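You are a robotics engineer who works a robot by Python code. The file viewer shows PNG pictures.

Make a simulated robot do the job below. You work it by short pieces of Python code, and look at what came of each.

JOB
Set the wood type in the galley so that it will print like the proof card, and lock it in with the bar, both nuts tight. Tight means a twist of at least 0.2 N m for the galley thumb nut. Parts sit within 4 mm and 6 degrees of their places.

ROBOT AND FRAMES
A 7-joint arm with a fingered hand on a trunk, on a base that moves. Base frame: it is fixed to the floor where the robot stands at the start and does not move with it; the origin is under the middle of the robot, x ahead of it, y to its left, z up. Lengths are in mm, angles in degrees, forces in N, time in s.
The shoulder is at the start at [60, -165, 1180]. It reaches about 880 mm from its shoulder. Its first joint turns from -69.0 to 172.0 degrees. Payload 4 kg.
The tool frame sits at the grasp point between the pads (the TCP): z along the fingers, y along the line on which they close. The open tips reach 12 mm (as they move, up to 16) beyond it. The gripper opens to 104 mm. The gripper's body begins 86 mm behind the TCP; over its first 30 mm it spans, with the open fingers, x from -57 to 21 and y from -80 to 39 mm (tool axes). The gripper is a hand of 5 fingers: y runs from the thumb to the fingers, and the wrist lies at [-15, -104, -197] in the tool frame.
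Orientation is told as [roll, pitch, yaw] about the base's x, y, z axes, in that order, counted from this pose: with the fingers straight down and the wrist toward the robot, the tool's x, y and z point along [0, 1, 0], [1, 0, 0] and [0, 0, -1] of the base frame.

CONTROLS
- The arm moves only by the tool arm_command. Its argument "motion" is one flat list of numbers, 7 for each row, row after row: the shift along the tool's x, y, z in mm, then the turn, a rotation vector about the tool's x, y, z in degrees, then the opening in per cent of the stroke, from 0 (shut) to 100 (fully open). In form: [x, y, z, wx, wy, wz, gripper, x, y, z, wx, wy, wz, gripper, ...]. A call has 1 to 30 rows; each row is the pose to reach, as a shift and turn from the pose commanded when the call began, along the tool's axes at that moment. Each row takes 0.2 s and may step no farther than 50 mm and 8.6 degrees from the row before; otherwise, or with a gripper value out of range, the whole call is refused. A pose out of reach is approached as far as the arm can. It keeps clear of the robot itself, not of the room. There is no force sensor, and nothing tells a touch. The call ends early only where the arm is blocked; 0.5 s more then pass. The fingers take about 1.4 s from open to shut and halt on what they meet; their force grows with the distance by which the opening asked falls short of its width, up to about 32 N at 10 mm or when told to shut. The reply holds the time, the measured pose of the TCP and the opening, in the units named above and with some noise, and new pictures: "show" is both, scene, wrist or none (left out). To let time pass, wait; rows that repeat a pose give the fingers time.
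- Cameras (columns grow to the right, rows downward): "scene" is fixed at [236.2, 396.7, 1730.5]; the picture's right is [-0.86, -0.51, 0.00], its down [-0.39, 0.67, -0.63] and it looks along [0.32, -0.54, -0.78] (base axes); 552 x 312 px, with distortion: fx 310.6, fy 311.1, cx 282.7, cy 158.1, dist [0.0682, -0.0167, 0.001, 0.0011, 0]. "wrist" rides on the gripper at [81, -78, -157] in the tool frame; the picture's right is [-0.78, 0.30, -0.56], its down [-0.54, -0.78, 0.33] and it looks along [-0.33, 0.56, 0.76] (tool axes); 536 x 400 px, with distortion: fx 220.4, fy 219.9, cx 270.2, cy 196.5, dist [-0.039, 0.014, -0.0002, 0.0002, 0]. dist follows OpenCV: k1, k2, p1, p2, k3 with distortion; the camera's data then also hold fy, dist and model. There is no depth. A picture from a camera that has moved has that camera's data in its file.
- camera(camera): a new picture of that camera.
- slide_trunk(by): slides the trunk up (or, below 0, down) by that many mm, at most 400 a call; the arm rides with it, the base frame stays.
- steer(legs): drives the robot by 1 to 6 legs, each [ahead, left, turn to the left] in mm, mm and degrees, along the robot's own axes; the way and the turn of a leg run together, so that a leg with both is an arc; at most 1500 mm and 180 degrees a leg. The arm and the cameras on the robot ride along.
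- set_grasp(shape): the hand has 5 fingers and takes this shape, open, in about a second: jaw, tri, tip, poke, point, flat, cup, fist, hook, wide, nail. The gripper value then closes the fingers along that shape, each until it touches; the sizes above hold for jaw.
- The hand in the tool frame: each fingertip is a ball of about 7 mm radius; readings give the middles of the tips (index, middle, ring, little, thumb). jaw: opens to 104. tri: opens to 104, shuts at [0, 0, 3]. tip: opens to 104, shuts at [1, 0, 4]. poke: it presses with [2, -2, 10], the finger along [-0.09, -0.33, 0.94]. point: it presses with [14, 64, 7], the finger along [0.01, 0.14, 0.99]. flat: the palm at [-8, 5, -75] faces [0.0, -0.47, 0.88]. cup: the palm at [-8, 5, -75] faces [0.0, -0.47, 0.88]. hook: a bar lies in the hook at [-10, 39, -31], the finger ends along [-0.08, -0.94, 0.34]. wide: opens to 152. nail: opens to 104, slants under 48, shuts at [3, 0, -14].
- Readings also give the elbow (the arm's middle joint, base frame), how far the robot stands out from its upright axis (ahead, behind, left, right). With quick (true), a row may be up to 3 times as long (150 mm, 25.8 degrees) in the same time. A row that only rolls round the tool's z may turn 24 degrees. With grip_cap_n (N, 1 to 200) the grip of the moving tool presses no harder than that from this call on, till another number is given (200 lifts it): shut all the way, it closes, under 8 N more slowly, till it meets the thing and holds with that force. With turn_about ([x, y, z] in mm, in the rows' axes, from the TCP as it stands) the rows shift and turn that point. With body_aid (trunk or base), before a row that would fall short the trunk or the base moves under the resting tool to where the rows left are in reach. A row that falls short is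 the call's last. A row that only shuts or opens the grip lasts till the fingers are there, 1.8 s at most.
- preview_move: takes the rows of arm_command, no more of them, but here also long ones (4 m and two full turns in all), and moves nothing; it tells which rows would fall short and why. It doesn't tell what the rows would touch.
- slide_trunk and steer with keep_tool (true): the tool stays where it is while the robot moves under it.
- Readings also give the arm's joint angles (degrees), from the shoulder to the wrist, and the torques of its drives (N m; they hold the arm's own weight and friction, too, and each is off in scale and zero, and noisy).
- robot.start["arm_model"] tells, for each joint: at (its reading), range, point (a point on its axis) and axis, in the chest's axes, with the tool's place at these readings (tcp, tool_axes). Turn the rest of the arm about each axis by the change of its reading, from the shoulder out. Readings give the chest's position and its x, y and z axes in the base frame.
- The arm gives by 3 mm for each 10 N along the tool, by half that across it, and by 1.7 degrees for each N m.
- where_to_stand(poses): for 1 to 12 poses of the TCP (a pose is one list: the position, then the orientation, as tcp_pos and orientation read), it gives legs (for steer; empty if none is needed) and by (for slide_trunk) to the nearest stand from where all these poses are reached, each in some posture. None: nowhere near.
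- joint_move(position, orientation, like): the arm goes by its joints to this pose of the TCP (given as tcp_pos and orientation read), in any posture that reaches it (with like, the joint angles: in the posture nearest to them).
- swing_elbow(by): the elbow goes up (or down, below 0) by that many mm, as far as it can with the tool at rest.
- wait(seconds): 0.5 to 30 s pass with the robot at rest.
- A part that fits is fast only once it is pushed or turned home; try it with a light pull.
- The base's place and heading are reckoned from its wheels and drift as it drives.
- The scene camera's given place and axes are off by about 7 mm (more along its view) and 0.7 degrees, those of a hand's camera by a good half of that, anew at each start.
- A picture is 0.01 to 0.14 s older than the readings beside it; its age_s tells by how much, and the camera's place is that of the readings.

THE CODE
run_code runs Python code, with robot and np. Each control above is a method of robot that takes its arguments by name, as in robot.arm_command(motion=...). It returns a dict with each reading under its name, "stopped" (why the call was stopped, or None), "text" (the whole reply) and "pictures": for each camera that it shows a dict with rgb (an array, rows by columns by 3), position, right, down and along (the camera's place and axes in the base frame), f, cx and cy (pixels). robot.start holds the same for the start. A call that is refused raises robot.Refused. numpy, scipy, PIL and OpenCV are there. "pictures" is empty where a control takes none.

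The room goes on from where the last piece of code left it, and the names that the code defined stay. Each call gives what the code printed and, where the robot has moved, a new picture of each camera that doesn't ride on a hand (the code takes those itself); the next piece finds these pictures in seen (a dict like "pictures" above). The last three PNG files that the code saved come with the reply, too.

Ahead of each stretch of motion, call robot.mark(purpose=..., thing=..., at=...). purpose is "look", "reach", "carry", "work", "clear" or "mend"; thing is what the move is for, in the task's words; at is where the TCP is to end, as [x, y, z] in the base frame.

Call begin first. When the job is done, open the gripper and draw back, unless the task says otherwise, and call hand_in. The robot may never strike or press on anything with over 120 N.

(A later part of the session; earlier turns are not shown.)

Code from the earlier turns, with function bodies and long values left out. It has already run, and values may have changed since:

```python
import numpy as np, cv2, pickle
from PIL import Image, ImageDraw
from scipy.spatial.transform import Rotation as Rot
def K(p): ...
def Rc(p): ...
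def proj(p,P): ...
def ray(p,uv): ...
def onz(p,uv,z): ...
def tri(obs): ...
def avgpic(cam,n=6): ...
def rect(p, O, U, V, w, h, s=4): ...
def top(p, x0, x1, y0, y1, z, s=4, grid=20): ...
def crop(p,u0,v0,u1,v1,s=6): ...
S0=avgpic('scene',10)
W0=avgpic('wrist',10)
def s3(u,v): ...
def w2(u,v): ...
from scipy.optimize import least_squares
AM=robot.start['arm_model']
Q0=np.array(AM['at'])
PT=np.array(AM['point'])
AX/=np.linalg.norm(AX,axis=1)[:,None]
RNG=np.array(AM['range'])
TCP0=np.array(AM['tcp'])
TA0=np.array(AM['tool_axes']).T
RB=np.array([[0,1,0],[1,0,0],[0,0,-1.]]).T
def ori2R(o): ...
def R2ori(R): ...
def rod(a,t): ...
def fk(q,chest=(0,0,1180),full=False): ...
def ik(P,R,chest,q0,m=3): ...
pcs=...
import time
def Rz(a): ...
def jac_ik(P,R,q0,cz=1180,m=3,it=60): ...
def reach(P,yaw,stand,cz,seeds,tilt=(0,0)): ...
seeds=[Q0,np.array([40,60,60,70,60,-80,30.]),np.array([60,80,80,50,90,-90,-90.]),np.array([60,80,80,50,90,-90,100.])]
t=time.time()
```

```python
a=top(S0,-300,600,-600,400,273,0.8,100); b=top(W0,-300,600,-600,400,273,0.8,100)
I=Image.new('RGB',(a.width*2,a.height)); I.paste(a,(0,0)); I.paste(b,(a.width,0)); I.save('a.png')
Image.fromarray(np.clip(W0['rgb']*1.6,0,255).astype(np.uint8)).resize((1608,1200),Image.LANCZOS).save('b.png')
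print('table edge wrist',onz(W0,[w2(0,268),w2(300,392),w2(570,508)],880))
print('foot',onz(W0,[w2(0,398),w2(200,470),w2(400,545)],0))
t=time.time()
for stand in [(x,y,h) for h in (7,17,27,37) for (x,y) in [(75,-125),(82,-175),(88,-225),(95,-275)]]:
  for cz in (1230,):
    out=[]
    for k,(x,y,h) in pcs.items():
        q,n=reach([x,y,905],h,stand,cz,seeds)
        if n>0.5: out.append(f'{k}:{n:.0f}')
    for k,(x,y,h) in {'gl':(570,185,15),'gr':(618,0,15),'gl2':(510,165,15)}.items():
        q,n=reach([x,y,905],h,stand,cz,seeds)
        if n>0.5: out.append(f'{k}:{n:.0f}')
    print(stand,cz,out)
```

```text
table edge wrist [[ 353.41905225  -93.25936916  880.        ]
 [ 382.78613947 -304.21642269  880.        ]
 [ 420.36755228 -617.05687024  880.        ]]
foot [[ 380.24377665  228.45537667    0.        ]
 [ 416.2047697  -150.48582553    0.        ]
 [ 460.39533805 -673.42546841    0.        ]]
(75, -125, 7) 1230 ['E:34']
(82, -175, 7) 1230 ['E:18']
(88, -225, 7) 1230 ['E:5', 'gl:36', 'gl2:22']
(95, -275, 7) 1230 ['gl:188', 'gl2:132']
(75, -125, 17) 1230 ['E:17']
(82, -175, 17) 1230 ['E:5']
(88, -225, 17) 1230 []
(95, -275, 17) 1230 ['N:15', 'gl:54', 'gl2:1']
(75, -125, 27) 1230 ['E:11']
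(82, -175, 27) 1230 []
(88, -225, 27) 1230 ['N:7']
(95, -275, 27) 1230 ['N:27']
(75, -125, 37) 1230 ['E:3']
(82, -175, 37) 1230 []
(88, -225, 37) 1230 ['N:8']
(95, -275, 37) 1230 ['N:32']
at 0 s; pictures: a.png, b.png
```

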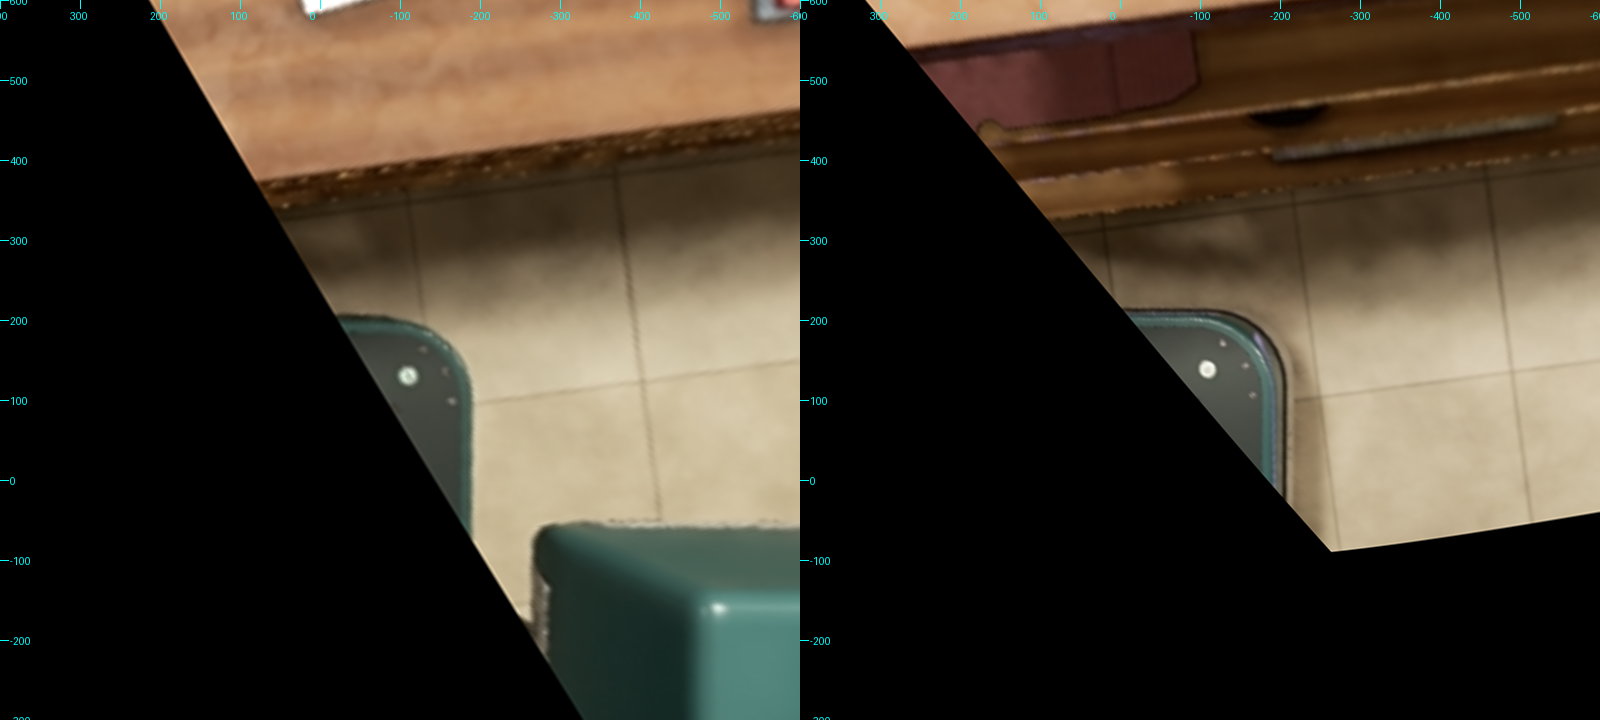

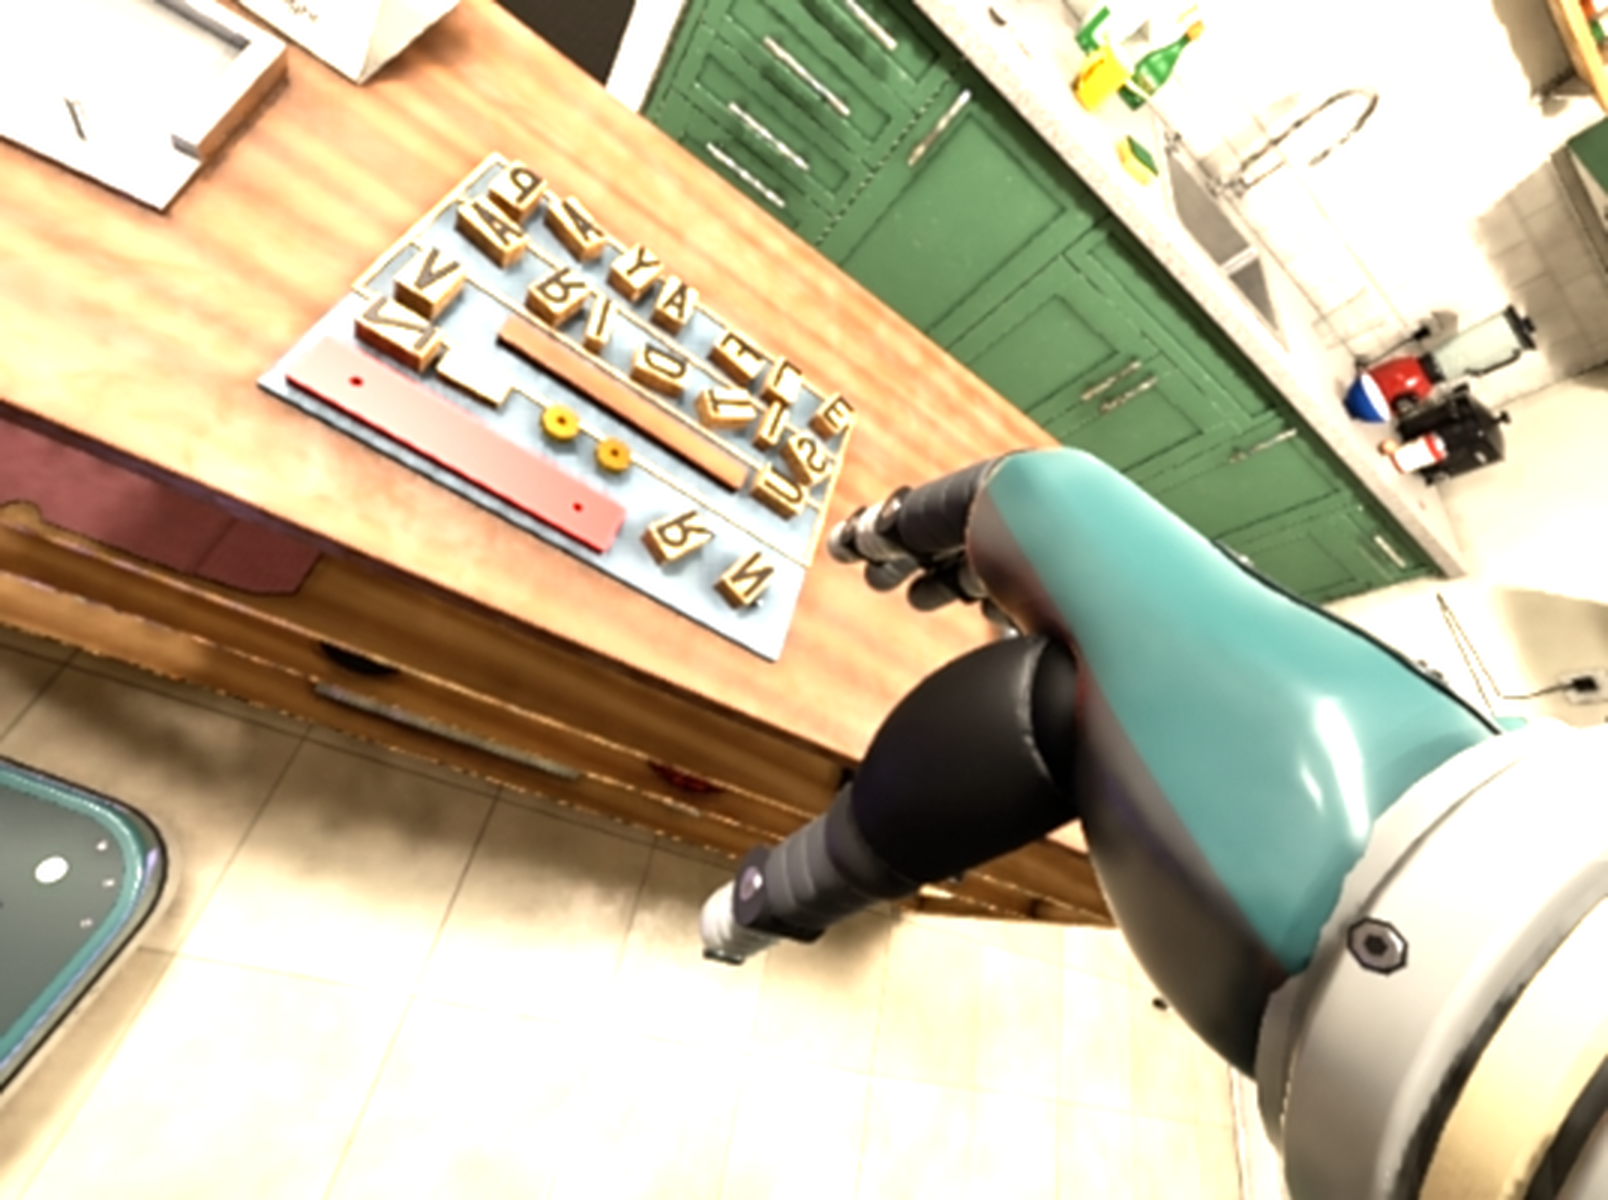

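```python
def ps(k): x,y,h=pcs[k]; return [x,y,905,0,0,h]
G=[[570,185,905,0,0,15],[510,165,905,0,0,15],[618,0,905,0,0,15]]
for ks in (['E','F','R1','T','U','N','R2'],['F','R1','T','U','N','R2']):
    print(robot.where_to_stand(poses=[ps(k) for k in ks]+G)['text'])
def yawrange(P,stand,cz):
    return [y for y in range(-120,240,15) if reach(P,y,stand,cz,seeds)[1]<0.5]
for stand in [(65,-170,17),(60,-170,22),(55,-180,25),(70,-210,17)]:
  for cz in (1130,1180,1230,1280,1330):
    out=[]
    for k,(x,y,h) in pcs.items():
        q,n=reach([x,y,905],h,stand,cz,seeds)
        if n>0.5: out.append(f'{k}:{n:.0f}')
    for k,(x,y,h) in {'gl':(570,185,15),'gr':(618,0,15),'gl2':(510,165,15),'bar':(460,-266,3),'barp':(490,68,15)}.items():
        q,n=reach([x,y,905],h,stand,cz,seeds)
        if n>0.5: out.append(f'{k}:{n:.0f}')
    print(stand,cz,out)
  print(yawrange([510,-5,905],stand,1230),yawrange([472,140,905],stand,1230))
```

```text
legs: [[75.0, -225.0, 0.0], [0.0, 0.0, 60.0]]
by: 0.0
legs: [[75.0, -150.0, 0.0], [0.0, 0.0, 30.0]]
by: 0.0
(65, -170, 17) 1130 ['E:15', 'bar:48']
(65, -170, 17) 1180 ['E:12', 'bar:42']
(65, -170, 17) 1230 ['E:16', 'bar:26']
(65, -170, 17) 1280 ['E:23']
(65, -170, 17) 1330 ['E:33']
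[-60, -45, -30, -15, 0, 15, 30, 45, 60, 75, 90, 105, 120, 135, 150, 165, 180, 195] [-60, -45, -30, -15, 0, 15, 30, 45, 60, 75, 90, 105, 120, 135, 150, 165, 180, 195]
(60, -170, 22) 1130 ['E:11', 'bar:53']
(60, -170, 22) 1180 ['E:10', 'bar:47']
(60, -170, 22) 1230 ['E:13', 'bar:31']
(60, -170, 22) 1280 ['E:21', 'bar:4']
(60, -170, 22) 1330 ['E:30']
[-60, -45, -30, -15, 0, 15, 30, 45, 60, 75, 90, 105, 120, 135, 150, 165, 180, 195] [-75, -60, -45, -30, -15, 0, 15, 30, 45, 60, 75, 90, 105, 120, 135, 150, 165, 180, 195]
(55, -180, 25) 1130 ['E:9', 'bar:54']
(55, -180, 25) 1180 ['E:8', 'bar:48']
(55, -180, 25) 1230 ['E:12', 'bar:32']
(55, -180, 25) 1280 ['E:19', 'bar:5']
(55, -180, 25) 1330 ['E:29']
[-60, -45, -30, -15, 0, 15, 30, 45, 60, 75, 90, 105, 120, 135, 150, 165, 180, 195] [-75, -60, -45, -30, -15, 0, 15, 30, 45, 60, 75, 90, 105, 120, 135, 150, 165, 180, 195]
(70, -210, 17) 1130 ['N:6', 'E:7', 'bar:46']
(70, -210, 17) 1180 ['E:3', 'bar:40']
(70, -210, 17) 1230 ['E:6', 'bar:24']
(70, -210, 17) 1280 ['E:13']
(70, -210, 17) 1330 ['E:23']
[-60, -45, -30, -15, 0, 15, 30, 45, 60, 75, 90, 105, 120, 135, 150, 165, 180, 195] [-30, -15, 0, 15, 30, 45, 60, 75, 90, 105, 120, 135, 150, 165]
at 0 s; pictures: scene
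```

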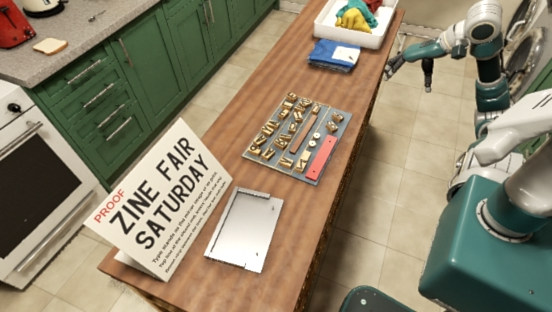

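```python
LOG=[]
def brief(r):
    return {k:r[k] for k in ('t','tcp_pos','orientation','gripper_width','stopped') if k in r}
robot.mark(purpose='reach',thing='wood type Z',at=[495,-470,1149])
r=robot.steer(legs=[[18,-198,22]])
print(r['text'])
r=robot.set_grasp(shape='tip')
print(r['text'])
W1=avgpic('wrist',6); S1=avgpic('scene',6)
print({k:v for k,v in S1.items() if k!='rgb'})
print(robot.camera(camera='wrist').keys())
Image.fromarray(W1['rgb'].astype(np.uint8)).resize((1608,1200),Image.LANCZOS).save('w.png')
Image.fromarray(S1['rgb'].astype(np.uint8)).resize((1656,936),Image.LANCZOS).save('s.png')
```

```text
t: 2.4
tcp_pos: [497.6, -472.8, 1149.3]
orientation: [0.2, 0.1, 22.0]
gripper_width: 103.5
shape: jaw
fingertips: [[5.6, 58.7, 2.6], [-10.9, 59.3, 3.8], [-28.5, 58.9, -0.4], [-42.9, 57.6, -19.0], [0.9, -58.9, 2.0]]
joint angles: [-11.3, 68.1, 69.7, 123.7, 88.1, -113.9, 14.1]
joint torques: [2.57, 15.38, 4.76, 1.02, -0.02, 0.79, -0.21]
elbow: [276.0, -625.7, 1072.1]
trunk travel left (down, up): [-675.0, 235.0]
robot x, y, heading: [55.7, -189.1, 22.0]
stands out: [380.0, 240.0, 240.0, 555.0]
chest position: [59.5, -195.4, 1179.4]
chest axes: [[0.9273, 0.3743, -0.0007], [-0.3743, 0.9273, 0.0042], [0.0022, -0.0037, 1.0]]
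t: 3.3
tcp_pos: [497.5, -472.7, 1149.5]
orientation: [0.2, 0.1, 22.0]
gripper_width: 103.1
shape: tip
fingertips: [[0.4, 57.8, 3.7], [-9.6, -4.9, -46.2], [-25.6, -7.2, -52.0], [-37.4, -8.3, -56.7], [0.9, -58.9, 2.0]]
joint angles: [-11.3, 68.2, 69.7, 123.7, 88.1, -113.9, 14.1]
joint torques: [3.01, 15.97, 5.16, 0.67, -0.13, 0.77, -0.32]
elbow: [282.4, -629.5, 1076.2]
trunk travel left (down, up): [-675.0, 235.0]
robot x, y, heading: [55.8, -189.5, 22.0]
stands out: [371.0, 240.0, 240.0, 555.0]
chest position: [59.4, -195.5, 1179.4]
chest axes: [[0.9273, 0.3744, -0.0006], [-0.3744, 0.9272, 0.004], [0.002, -0.0035, 1.0]]
{'position': array([ 236.2,  396.7, 1730.5]), 'right': array([-0.8623, -0.5064,  0.    ]), 'down': array([-0.3932,  0.6696, -0.6301]), 'along': array([ 0.3191, -0.5433, -0.7765]), 'f': 310.6, 'cx': 282.7, 'cy': 158.1, 'fy': 311.1, 'dist': array([ 0.0682, -0.0167,  0.001 ,  0.0011,  0.    ]), 'model': 'radial', 'age_s': 0.053}
dict_keys(['stopped', 'text', 'taken', 'pictures'])
at 3 s; pictures: scene, w.png, s.png
```

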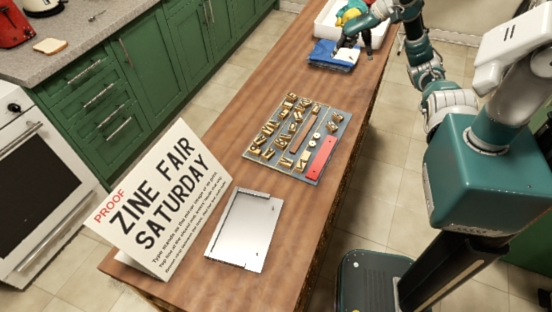

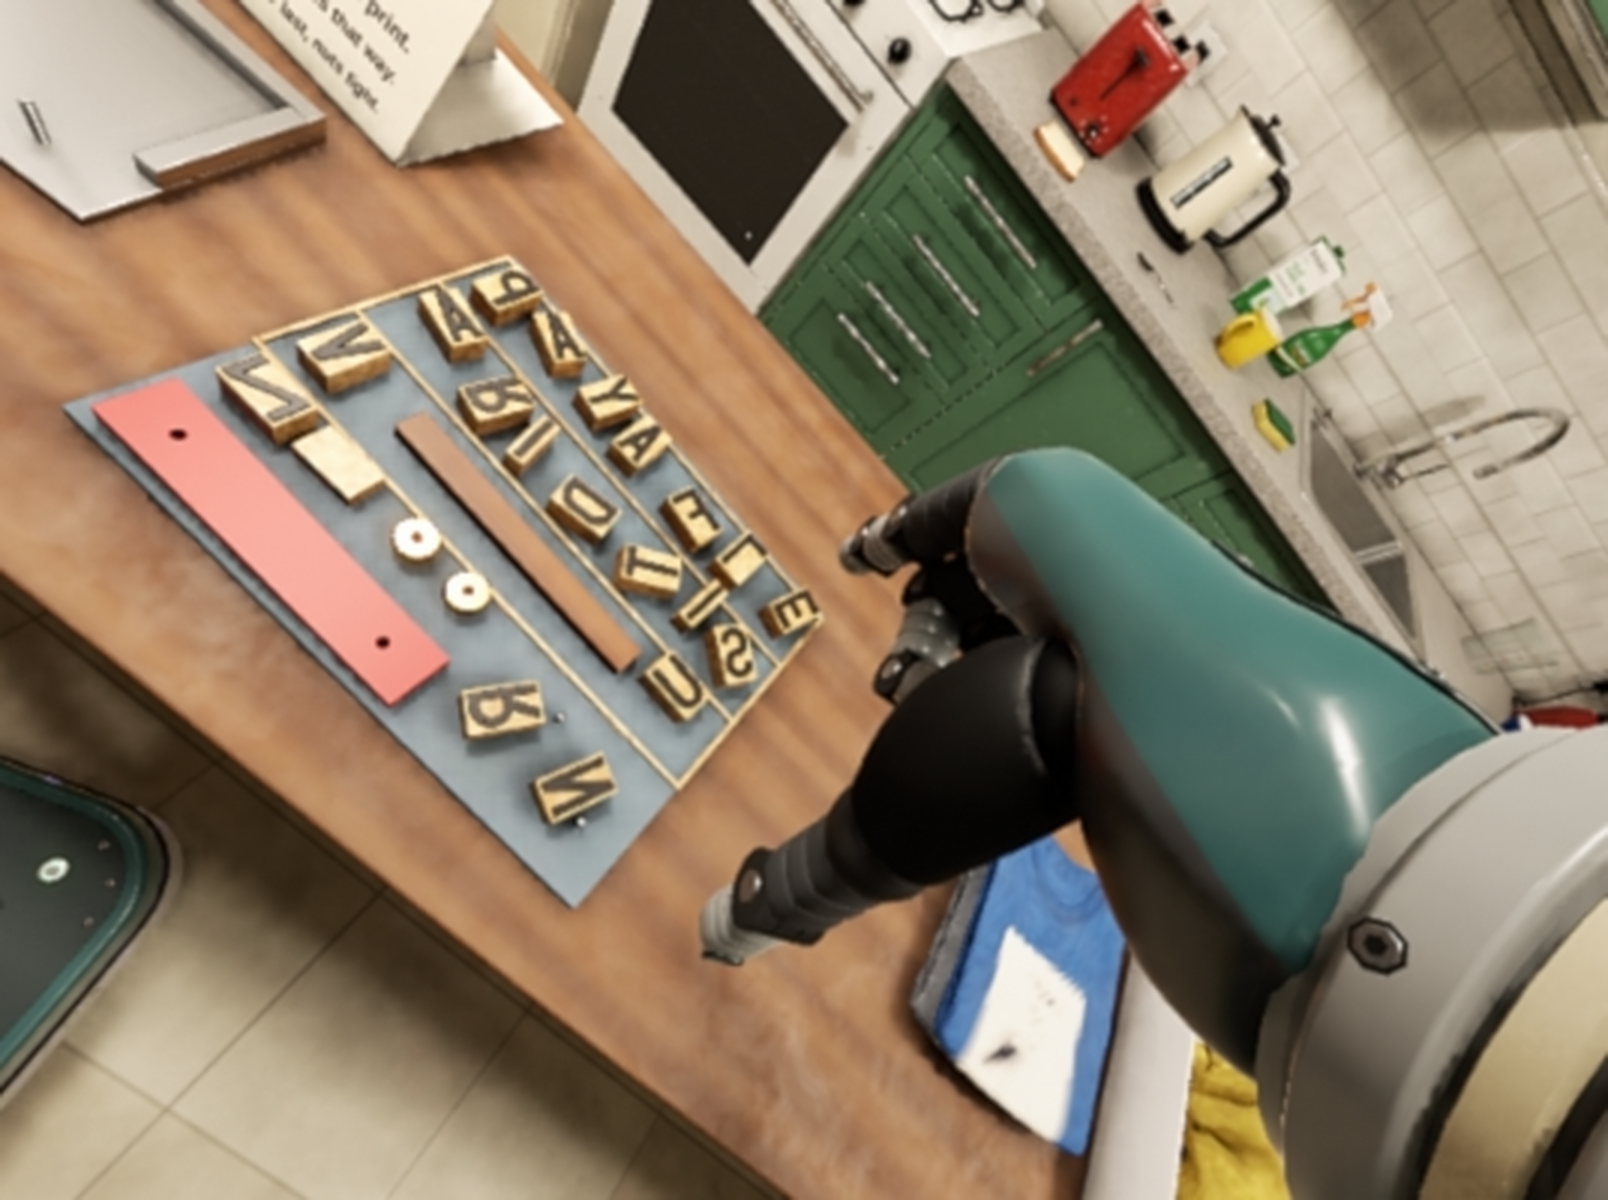

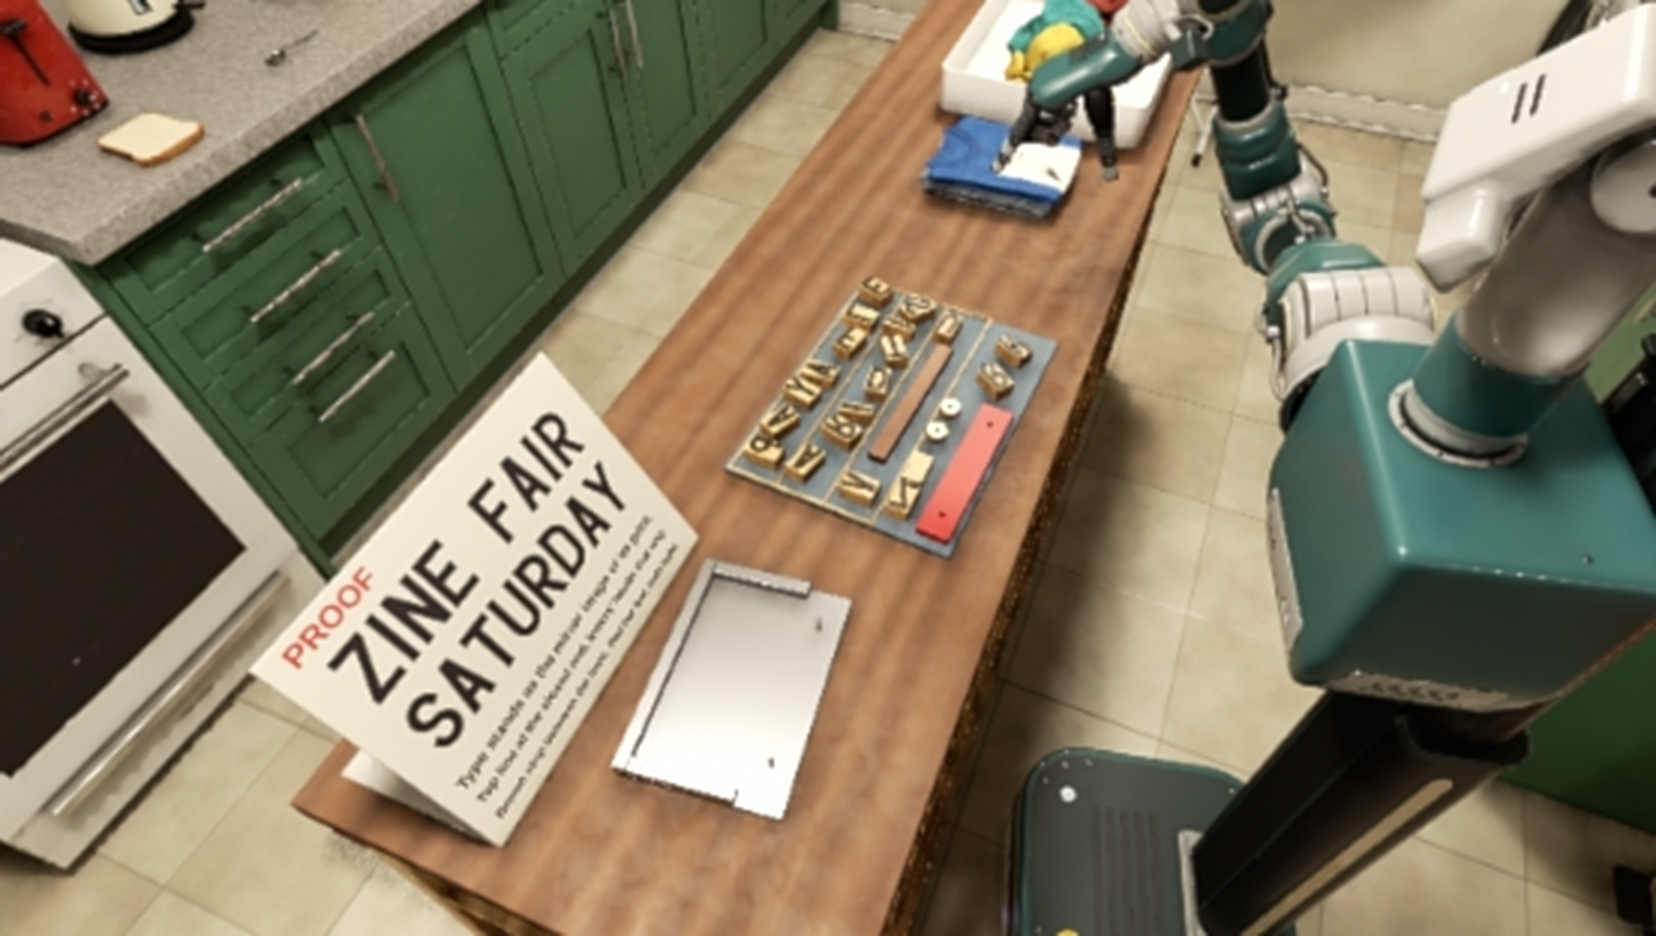

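```python
from scipy.spatial.transform import Slerp
# nominal hand-eye from readings
Rt=ori2R(r['orientation']); 
HE_p=Rt.T@(W1['position']-np.array(r['tcp_pos'])); HE_R=Rt.T@Rc(W1).T
Rt0=ori2R(robot.start['orientation'])
print(HE_p,Rt0.T@(W0['position']-np.array(robot.start['tcp_pos']))); print(HE_R.T); print((Rt0.T@Rc(W0).T).T)
ps_=[robot.camera(camera='wrist')['pictures']['wrist'] for i in range(5)]
for p in ps_: print(p['position'],p['along'])
def Ry(yaw,roll=0,pitch=0): return ori2R([roll,pitch,yaw])
def angle(A,B): return np.degrees(np.linalg.norm(Rot.from_matrix(A.T@B).as_rotvec()))
def rows_from(P0,R0,poses):
    out=[]
    for P,R,g in poses:
        out+=list(R0.T@(np.asarray(P,float)-P0))+list(np.degrees(Rot.from_matrix(R0.T@R).as_rotvec()))+[float(np.clip(g,0,100))]
    return [round(float(v),3) for v in out]
P0=np.array(r['tcp_pos']); R0=ori2R(r['orientation'])
pv=robot.preview_move(motion=rows_from(P0,R0,[([503,-330,1060],Ry(58),60),([510,-190,970],Ry(93),50),([510,-190,905],Ry(93),50),([510,-190,960],Ry(93),50),([600,10,960],Ry(15),50),([600,10,905],Ry(15),50),([570,185,905],Ry(15),50),([570,185,960],Ry(15),50),([640,-200,960],Ry(90),50),([620,-240,960],Ry(175),50),([620,-240,905],Ry(175),50)]))
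print(pv)
top(W1,400,760,-540,-100,905,3).save('b.png')
```

```text
[  81.32003329  -78.19246698 -157.58086906] [  81.33641207  -77.54160278 -155.55827818]
[[-0.7755009   0.29569799 -0.55792734]
 [-0.53490553 -0.77709023  0.33169164]
 [-0.33543423  0.55563247  0.76076515]]
[[-0.77601253  0.29745654 -0.55615524]
 [-0.53573656 -0.77616716  0.33246547]
 [-0.3327601   0.5559793   0.76172038]]
[ 395.  -427.  1307.5] [ 0.6386 -0.1009 -0.7629]
[ 395.  -427.  1307.5] [ 0.6386 -0.1009 -0.7629]
[ 395.  -427.  1307.5] [ 0.6386 -0.1009 -0.7629]
[ 395.  -427.  1307.5] [ 0.6386 -0.1009 -0.7629]
[ 395.  -427.  1307.5] [ 0.6386 -0.1009 -0.7629]
{'stopped': None, 'text': 'every row is in reach\nfingertips at the last pose, as now bent (base frame): [[562.0, -235.0, 902.0], [624.0, -231.0, 951.0], [628.0, -215.0, 957.0], [631.0, -203.0, 962.0], [678.0, -244.0, 903.0]]', 'every row is in reach': '', 'fingertips at the last pose, as now bent (base frame)': [[562.0, -235.0, 902.0], [624.0, -231.0, 951.0], [628.0, -215.0, 957.0], [631.0, -203.0, 962.0], [678.0, -244.0, 903.0]], 'pictures': {}}
at 3 s; pictures: scene, b.png
```

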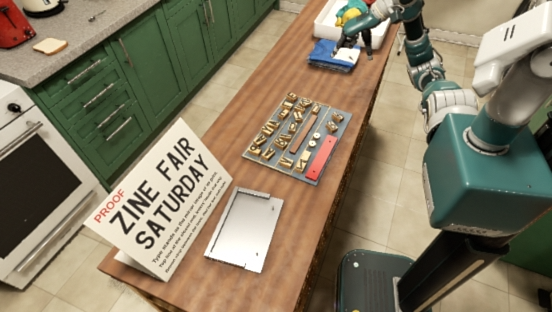

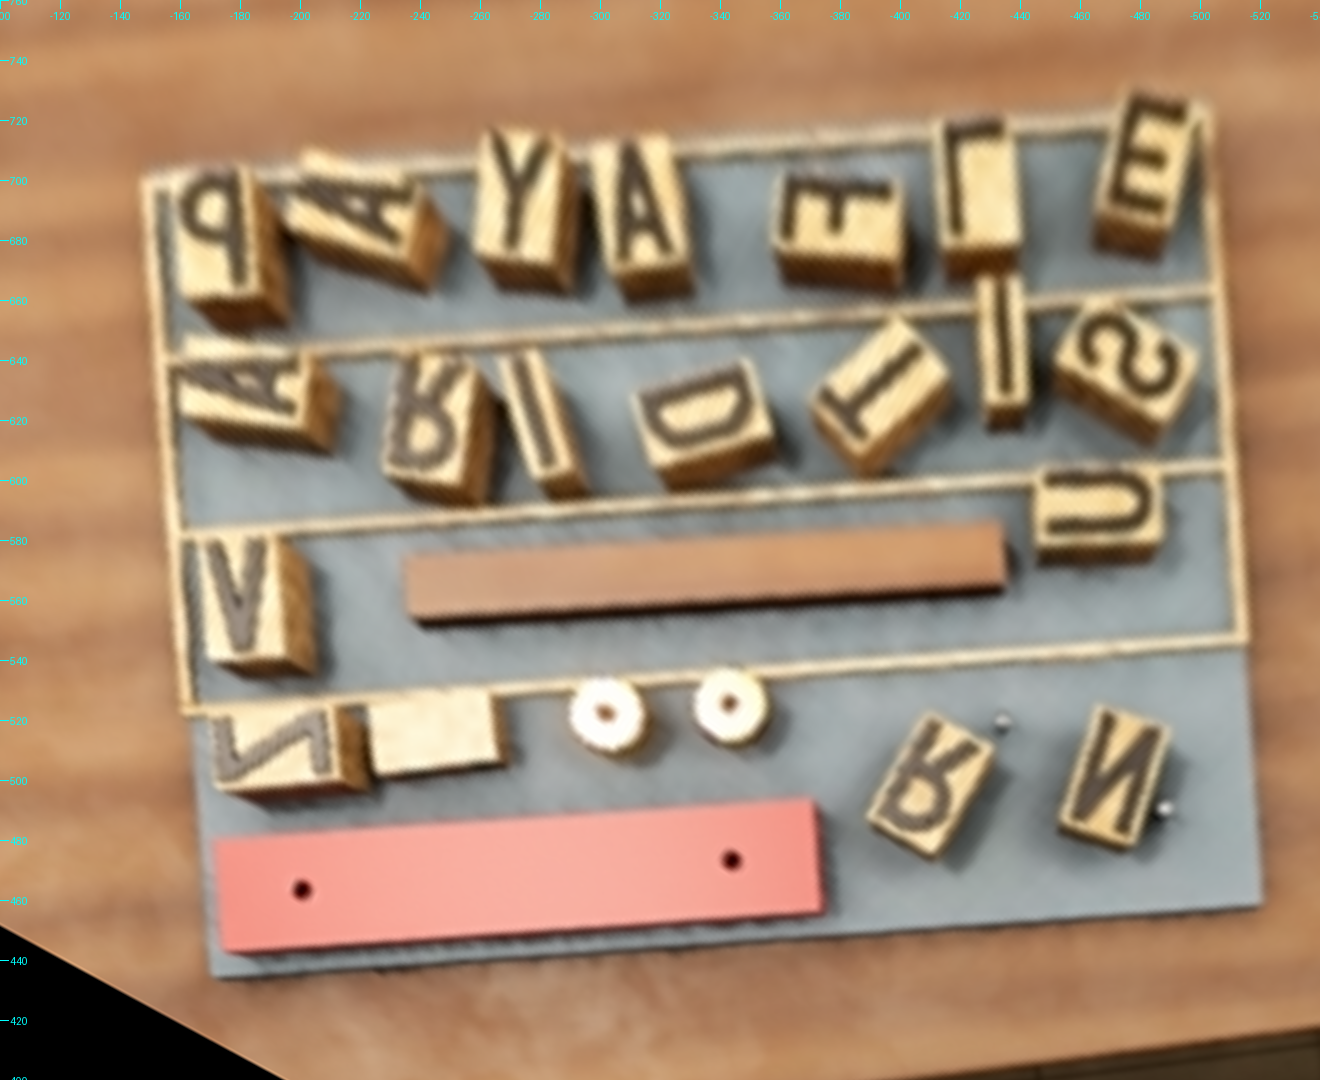

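```python
ST={'P':np.array(r['tcp_pos']),'R':ori2R(r['orientation']),'g':100.,'r':r}
VIEWS=[]
def snap(tag,n=3,save=None):
    p=avgpic('wrist',n); p['tag']=tag; rr=ST['r']
    p['tcp']=np.array(rr['tcp_pos']); p['R']=ori2R(rr['orientation']); p['cmdP']=ST['P'].copy(); p['cmdR']=ST['R'].copy()
    p['tips']=np.array(rr['fingertips']); p['w']=rr['gripper_width']; p['q']=rr['joint angles']
    VIEWS.append(p)
    if save: Image.fromarray(p['rgb'].astype(np.uint8)).resize((1340,1000),Image.LANCZOS).save(save)
    return p
def G(w): return float(np.clip(w/104*100,0,100))
def plan(wps,ease=(True,True)):
    """wps: list of (P,R,grip%,speed mm/row,blend mm). returns poses per row"""
    pts=[(ST['P'],ST['R'],ST['g'])]+[(np.array(w[0],float),w[1],w[2]) for w in wps]
    sp=[w[3] for w in wps]; bl=[w[4] if len(w)>4 else 0 for w in wps]
    # yaw-unwrapped euler representation
    E=[R2ori(p[1]) for p in pts]
    for e in E:
        if e[2]<-130: e[2]+=360
    X=np.array([np.r_[p[0],e,p[2]] for p,e in zip(pts,E)])
    dense=[];vs=[]
    cur=X[0]
    for i in range(1,len(X)):
        a,b=X[i-1],X[i]; L=max(np.linalg.norm(b[:3]-a[:3]),1e-6)
        if i<len(X)-1 and bl[i-1]>0:
            c=X[i+1]; L2=max(np.linalg.norm(c[:3]-b[:3]),1e-6)
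            f1=min(bl[i-1]/L,0.5 if i>1 else 0.7); f2=min(bl[i-1]/L2,0.5 if i<len(X)-2 else 0.7)
            e=b+(a-b)*f1; s=b+(c-b)*f2
            for t in np.linspace(0,1,60,endpoint=False): dense.append(cur+(e-cur)*t); vs.append(sp[i-1])
            for t in np.linspace(0,1,60,endpoint=False): dense.append((1-t)**2*e+2*t*(1-t)*b+t*t*s); vs.append(sp[i-1]*(1-t)+sp[i]*t)
            cur=s
        else:
            for t in np.linspace(0,1,60,endpoint=False): dense.append(cur+(b-cur)*t); vs.append(sp[i-1])
            cur=b
    dense.append(X[-1]); vs.append(sp[-1]); D=np.array(dense); vs=np.array(vs,float)
    dd=np.diff(D,axis=0)
    ds=np.maximum.reduce([np.linalg.norm(dd[:,:3],axis=1),np.linalg.norm(dd[:,3:6],axis=1)*45/7.9,np.abs(dd[:,6])*1.0])+1e-9
    s=np.r_[0,np.cumsum(ds)]; v=vs.copy(); acc=22.
    if ease[0]: v[0]=min(v[0],6)
    if ease[1]: v[-1]=min(v[-1],4)
    for i in range(1,len(v)): v[i]=min(v[i],np.sqrt(v[i-1]**2+2*acc*ds[i-1]))
    for i in range(len(v)-2,-1,-1): v[i]=min(v[i],np.sqrt(v[i+1]**2+2*acc*ds[i]))
    T=np.r_[0,np.cumsum(ds/((v[1:]+v[:-1])/2))]
    n=max(1,int(np.ceil(T[-1]-0.02))); tt=np.linspace(0,T[-1],n+1)[1:]
    Y=np.array([np.interp(tt,T,D[:,k]) for k in range(7)]).T
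    return [(y[:3],ori2R(y[3:6]),y[6]) for y in Y]
def run(poses,check=True,**kw):
    for i in range(0,len(poses),30):
        ch=poses[i:i+30]; m=rows_from(ST['P'],ST['R'],ch)
        if check:
            pv=robot.preview_move(motion=m)
            if 'every row is in reach' not in pv['text']:
                print('PREVIEW',pv['text']); raise RuntimeError('not in reach')
        rr=robot.arm_command(motion=m,**kw); ST['r']=rr; LOG.append(rr)
        ST['P'],ST['R'],ST['g']=np.array(ch[-1][0],float),ch[-1][1],ch[-1][2]
        if rr['stopped']:
            print('STOPPED',rr['text']); ST['P']=np.array(rr['tcp_pos']); ST['R']=ori2R(rr['orientation']); raise RuntimeError('stopped')
    err=np.array(rr['tcp_pos'])-ST['P']
    print('t',rr['t'],'tcp',rr['tcp_pos'],rr['orientation'],'w',rr['gripper_width'],'err',err.round(1),'rows',len(poses))
    return rr
def go(wps,**kw): return run(plan(wps),**kw)
W1.update(tag='start',tcp=ST['P'].copy(),R=ST['R'].copy(),cmdP=ST['P'].copy(),cmdR=ST['R'].copy(),tips=np.array(r['fingertips']),w=r['gripper_width'],q=r['joint angles']); VIEWS.append(W1)
robot.mark(purpose='reach',thing='wood type Z',at=[512,-194,960])
rr=go([([506,-320,1040],Ry(60),75,45)]); print(rr['text'])
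V=snap('mid',save='a.png')
rr=go([([512,-194,960],Ry(93),G(52),45)]); print(rr['text'])
V=snap('aboveZ',save='b.png')
for v in VIEWS: print(v['R'].T@(v['position']-v['tcp']),(v['R'].T@v['along']))
```

```text
t 6.0 tcp [506.5, -318.5, 1039.7] [-0.1, 0.2, 59.9] w 80.0 err [ 0.5  1.5 -0.3] rows 7
t: 6.0
tcp_pos: [506.5, -318.5, 1039.7]
orientation: [-0.1, 0.2, 59.9]
gripper_width: 80.0
shape: tip
fingertips: [[-0.2, 45.7, 4.7], [-9.1, -3.8, -46.5], [-25.4, -6.8, -54.4], [-37.0, -8.5, -61.8], [-0.5, -46.2, 2.7]]
joint angles: [-22.9, 73.7, 44.7, 131.5, 95.2, -78.9, -5.0]
joint torques: [5.28, 12.78, 6.79, 1.12, 0.29, 0.66, -0.15]
elbow: [280.3, -635.5, 1102.7]
joints allow a turn about the tool's z of: [40.0, -180.0]
trunk travel left (down, up): [-675.0, 235.0]
robot x, y, heading: [55.8, -189.4, 22.0]
stands out: [425.0, 240.0, 240.0, 573.0]
chest position: [59.7, -195.4, 1181.8]
chest axes: [[0.9273, 0.3744, -0.0009], [-0.3744, 0.9272, 0.0037], [0.0022, -0.0031, 1.0]]
t 7.6 tcp [511.0, -192.8, 959.5] [0.0, 0.0, 92.9] w 50.4 err [-1.   1.2 -0.5] rows 6
t: 7.6
tcp_pos: [511.0, -192.8, 959.5]
orientation: [0.0, 0.0, 92.9]
gripper_width: 50.4
shape: tip
fingertips: [[1.7, 30.0, 4.3], [-9.1, -3.8, -46.5], [-25.4, -6.8, -54.4], [-36.3, -8.3, -61.2], [-0.2, -33.7, 2.8]]
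joint angles: [-45.5, 113.4, 33.7, 121.9, 121.2, -37.9, -40.4]
joint torques: [10.65, 6.42, 7.29, 0.92, 0.44, 0.62, -0.25]
elbow: [395.5, -564.8, 1268.5]
joints allow a turn about the tool's z of: [20.0, -170.0]
trunk travel left (down, up): [-675.0, 235.0]
robot x, y, heading: [55.8, -189.4, 22.0]
stands out: [488.0, 240.0, 240.0, 556.0]
chest position: [61.0, -194.0, 1178.8]
chest axes: [[0.9272, 0.3744, -0.0017], [-0.3744, 0.9272, 0.0033], [0.0028, -0.0024, 1.0]]
[  81.32003329  -78.19246698 -157.58086906] [-0.33543423  0.55563247  0.76076515]
[  81.64340399  -79.36936576 -159.56665806] [-0.33407096  0.55425052  0.76235417]
[  80.47101715  -78.42917441 -157.7       ] [-0.3327509  0.5578796  0.7604   ]
at 8 s; pictures: scene, a.png, b.png
```

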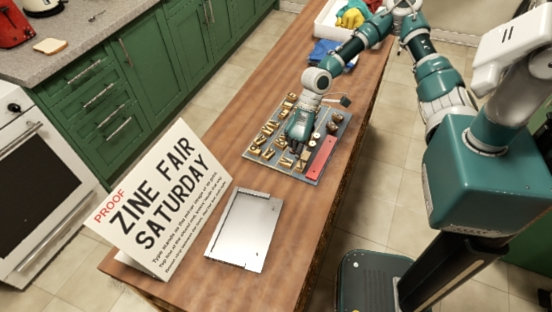

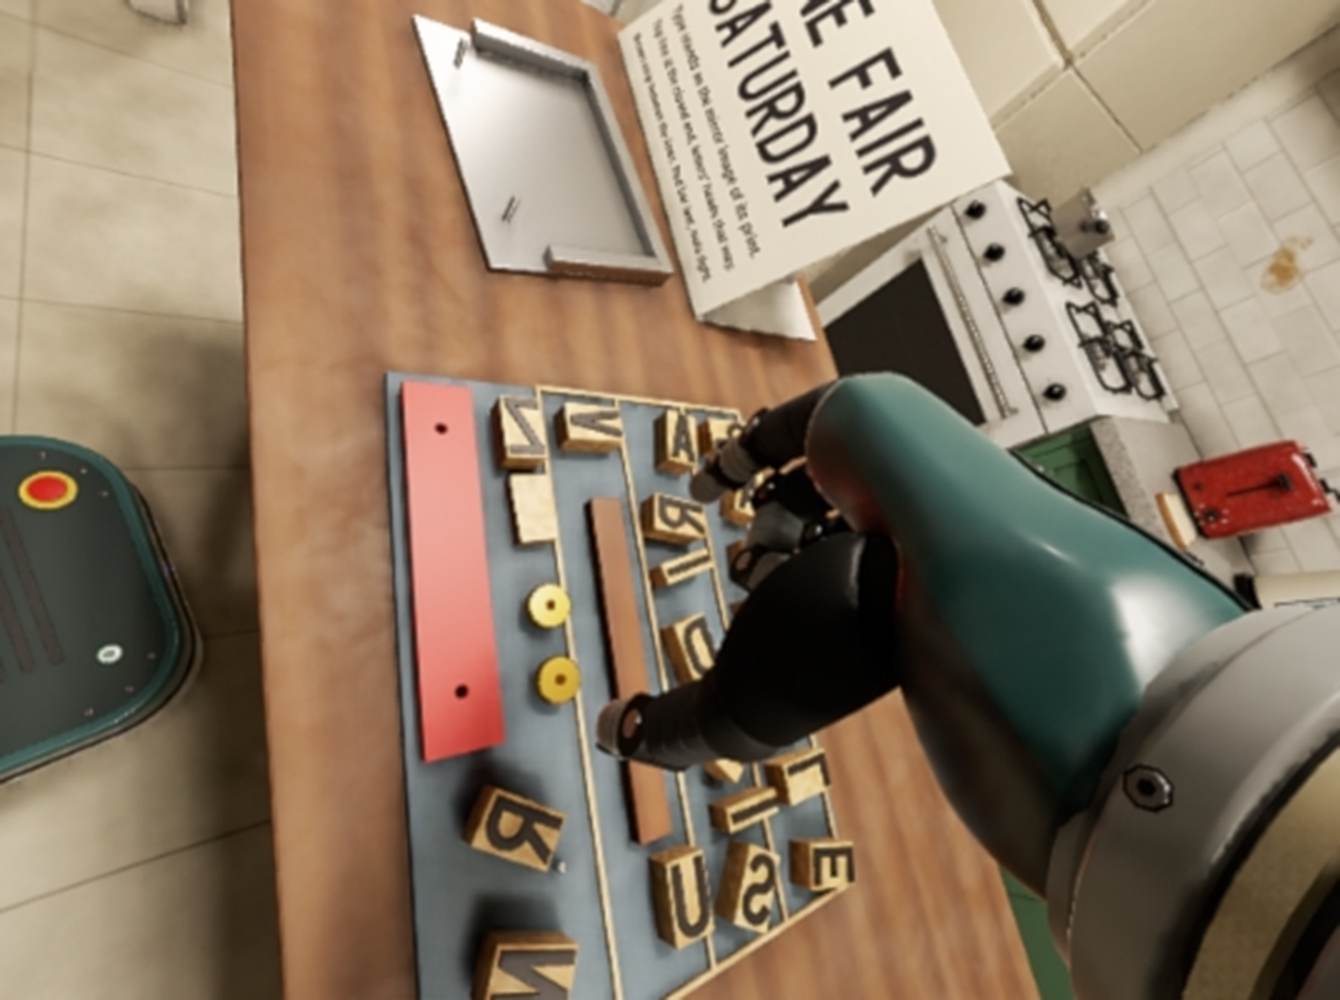

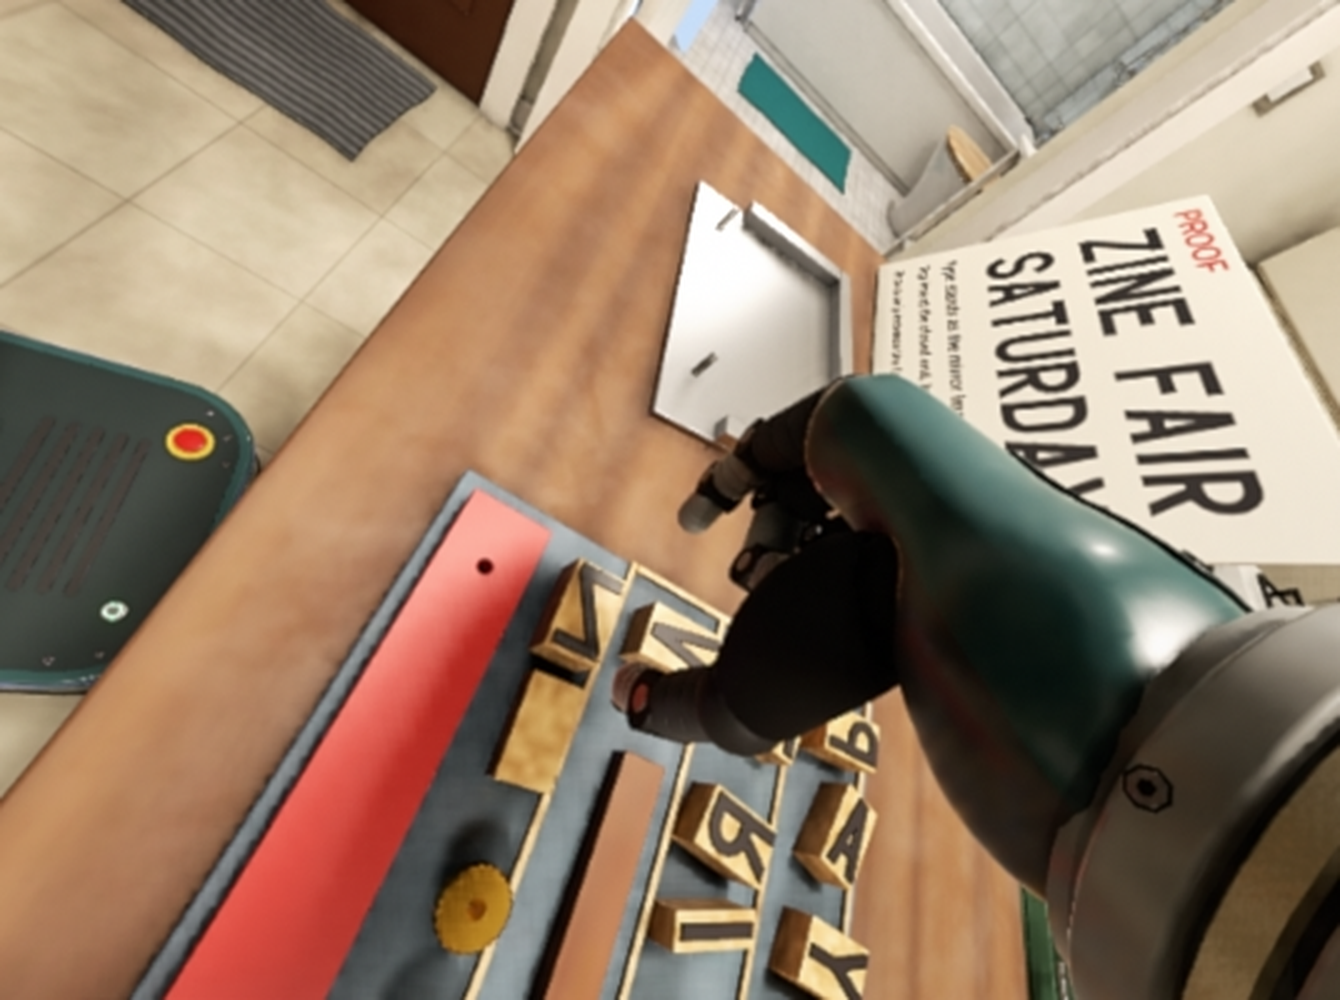

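```python
top(VIEWS[1],400,760,-540,-100,905,3).save('a.png')
top(VIEWS[2],400,760,-400,-100,905,3).save('b.png')
a=top(VIEWS[1],400,700,-100,250,885,2.3); b=top(VIEWS[2],400,700,-100,250,885,2.3)
I=Image.new('RGB',(a.width*2,a.height)); I.paste(a,(0,0)); I.paste(b,(a.width,0)); I.save('c.png')
```

```text
at 8 s; pictures: a.png, b.png, c.png
```

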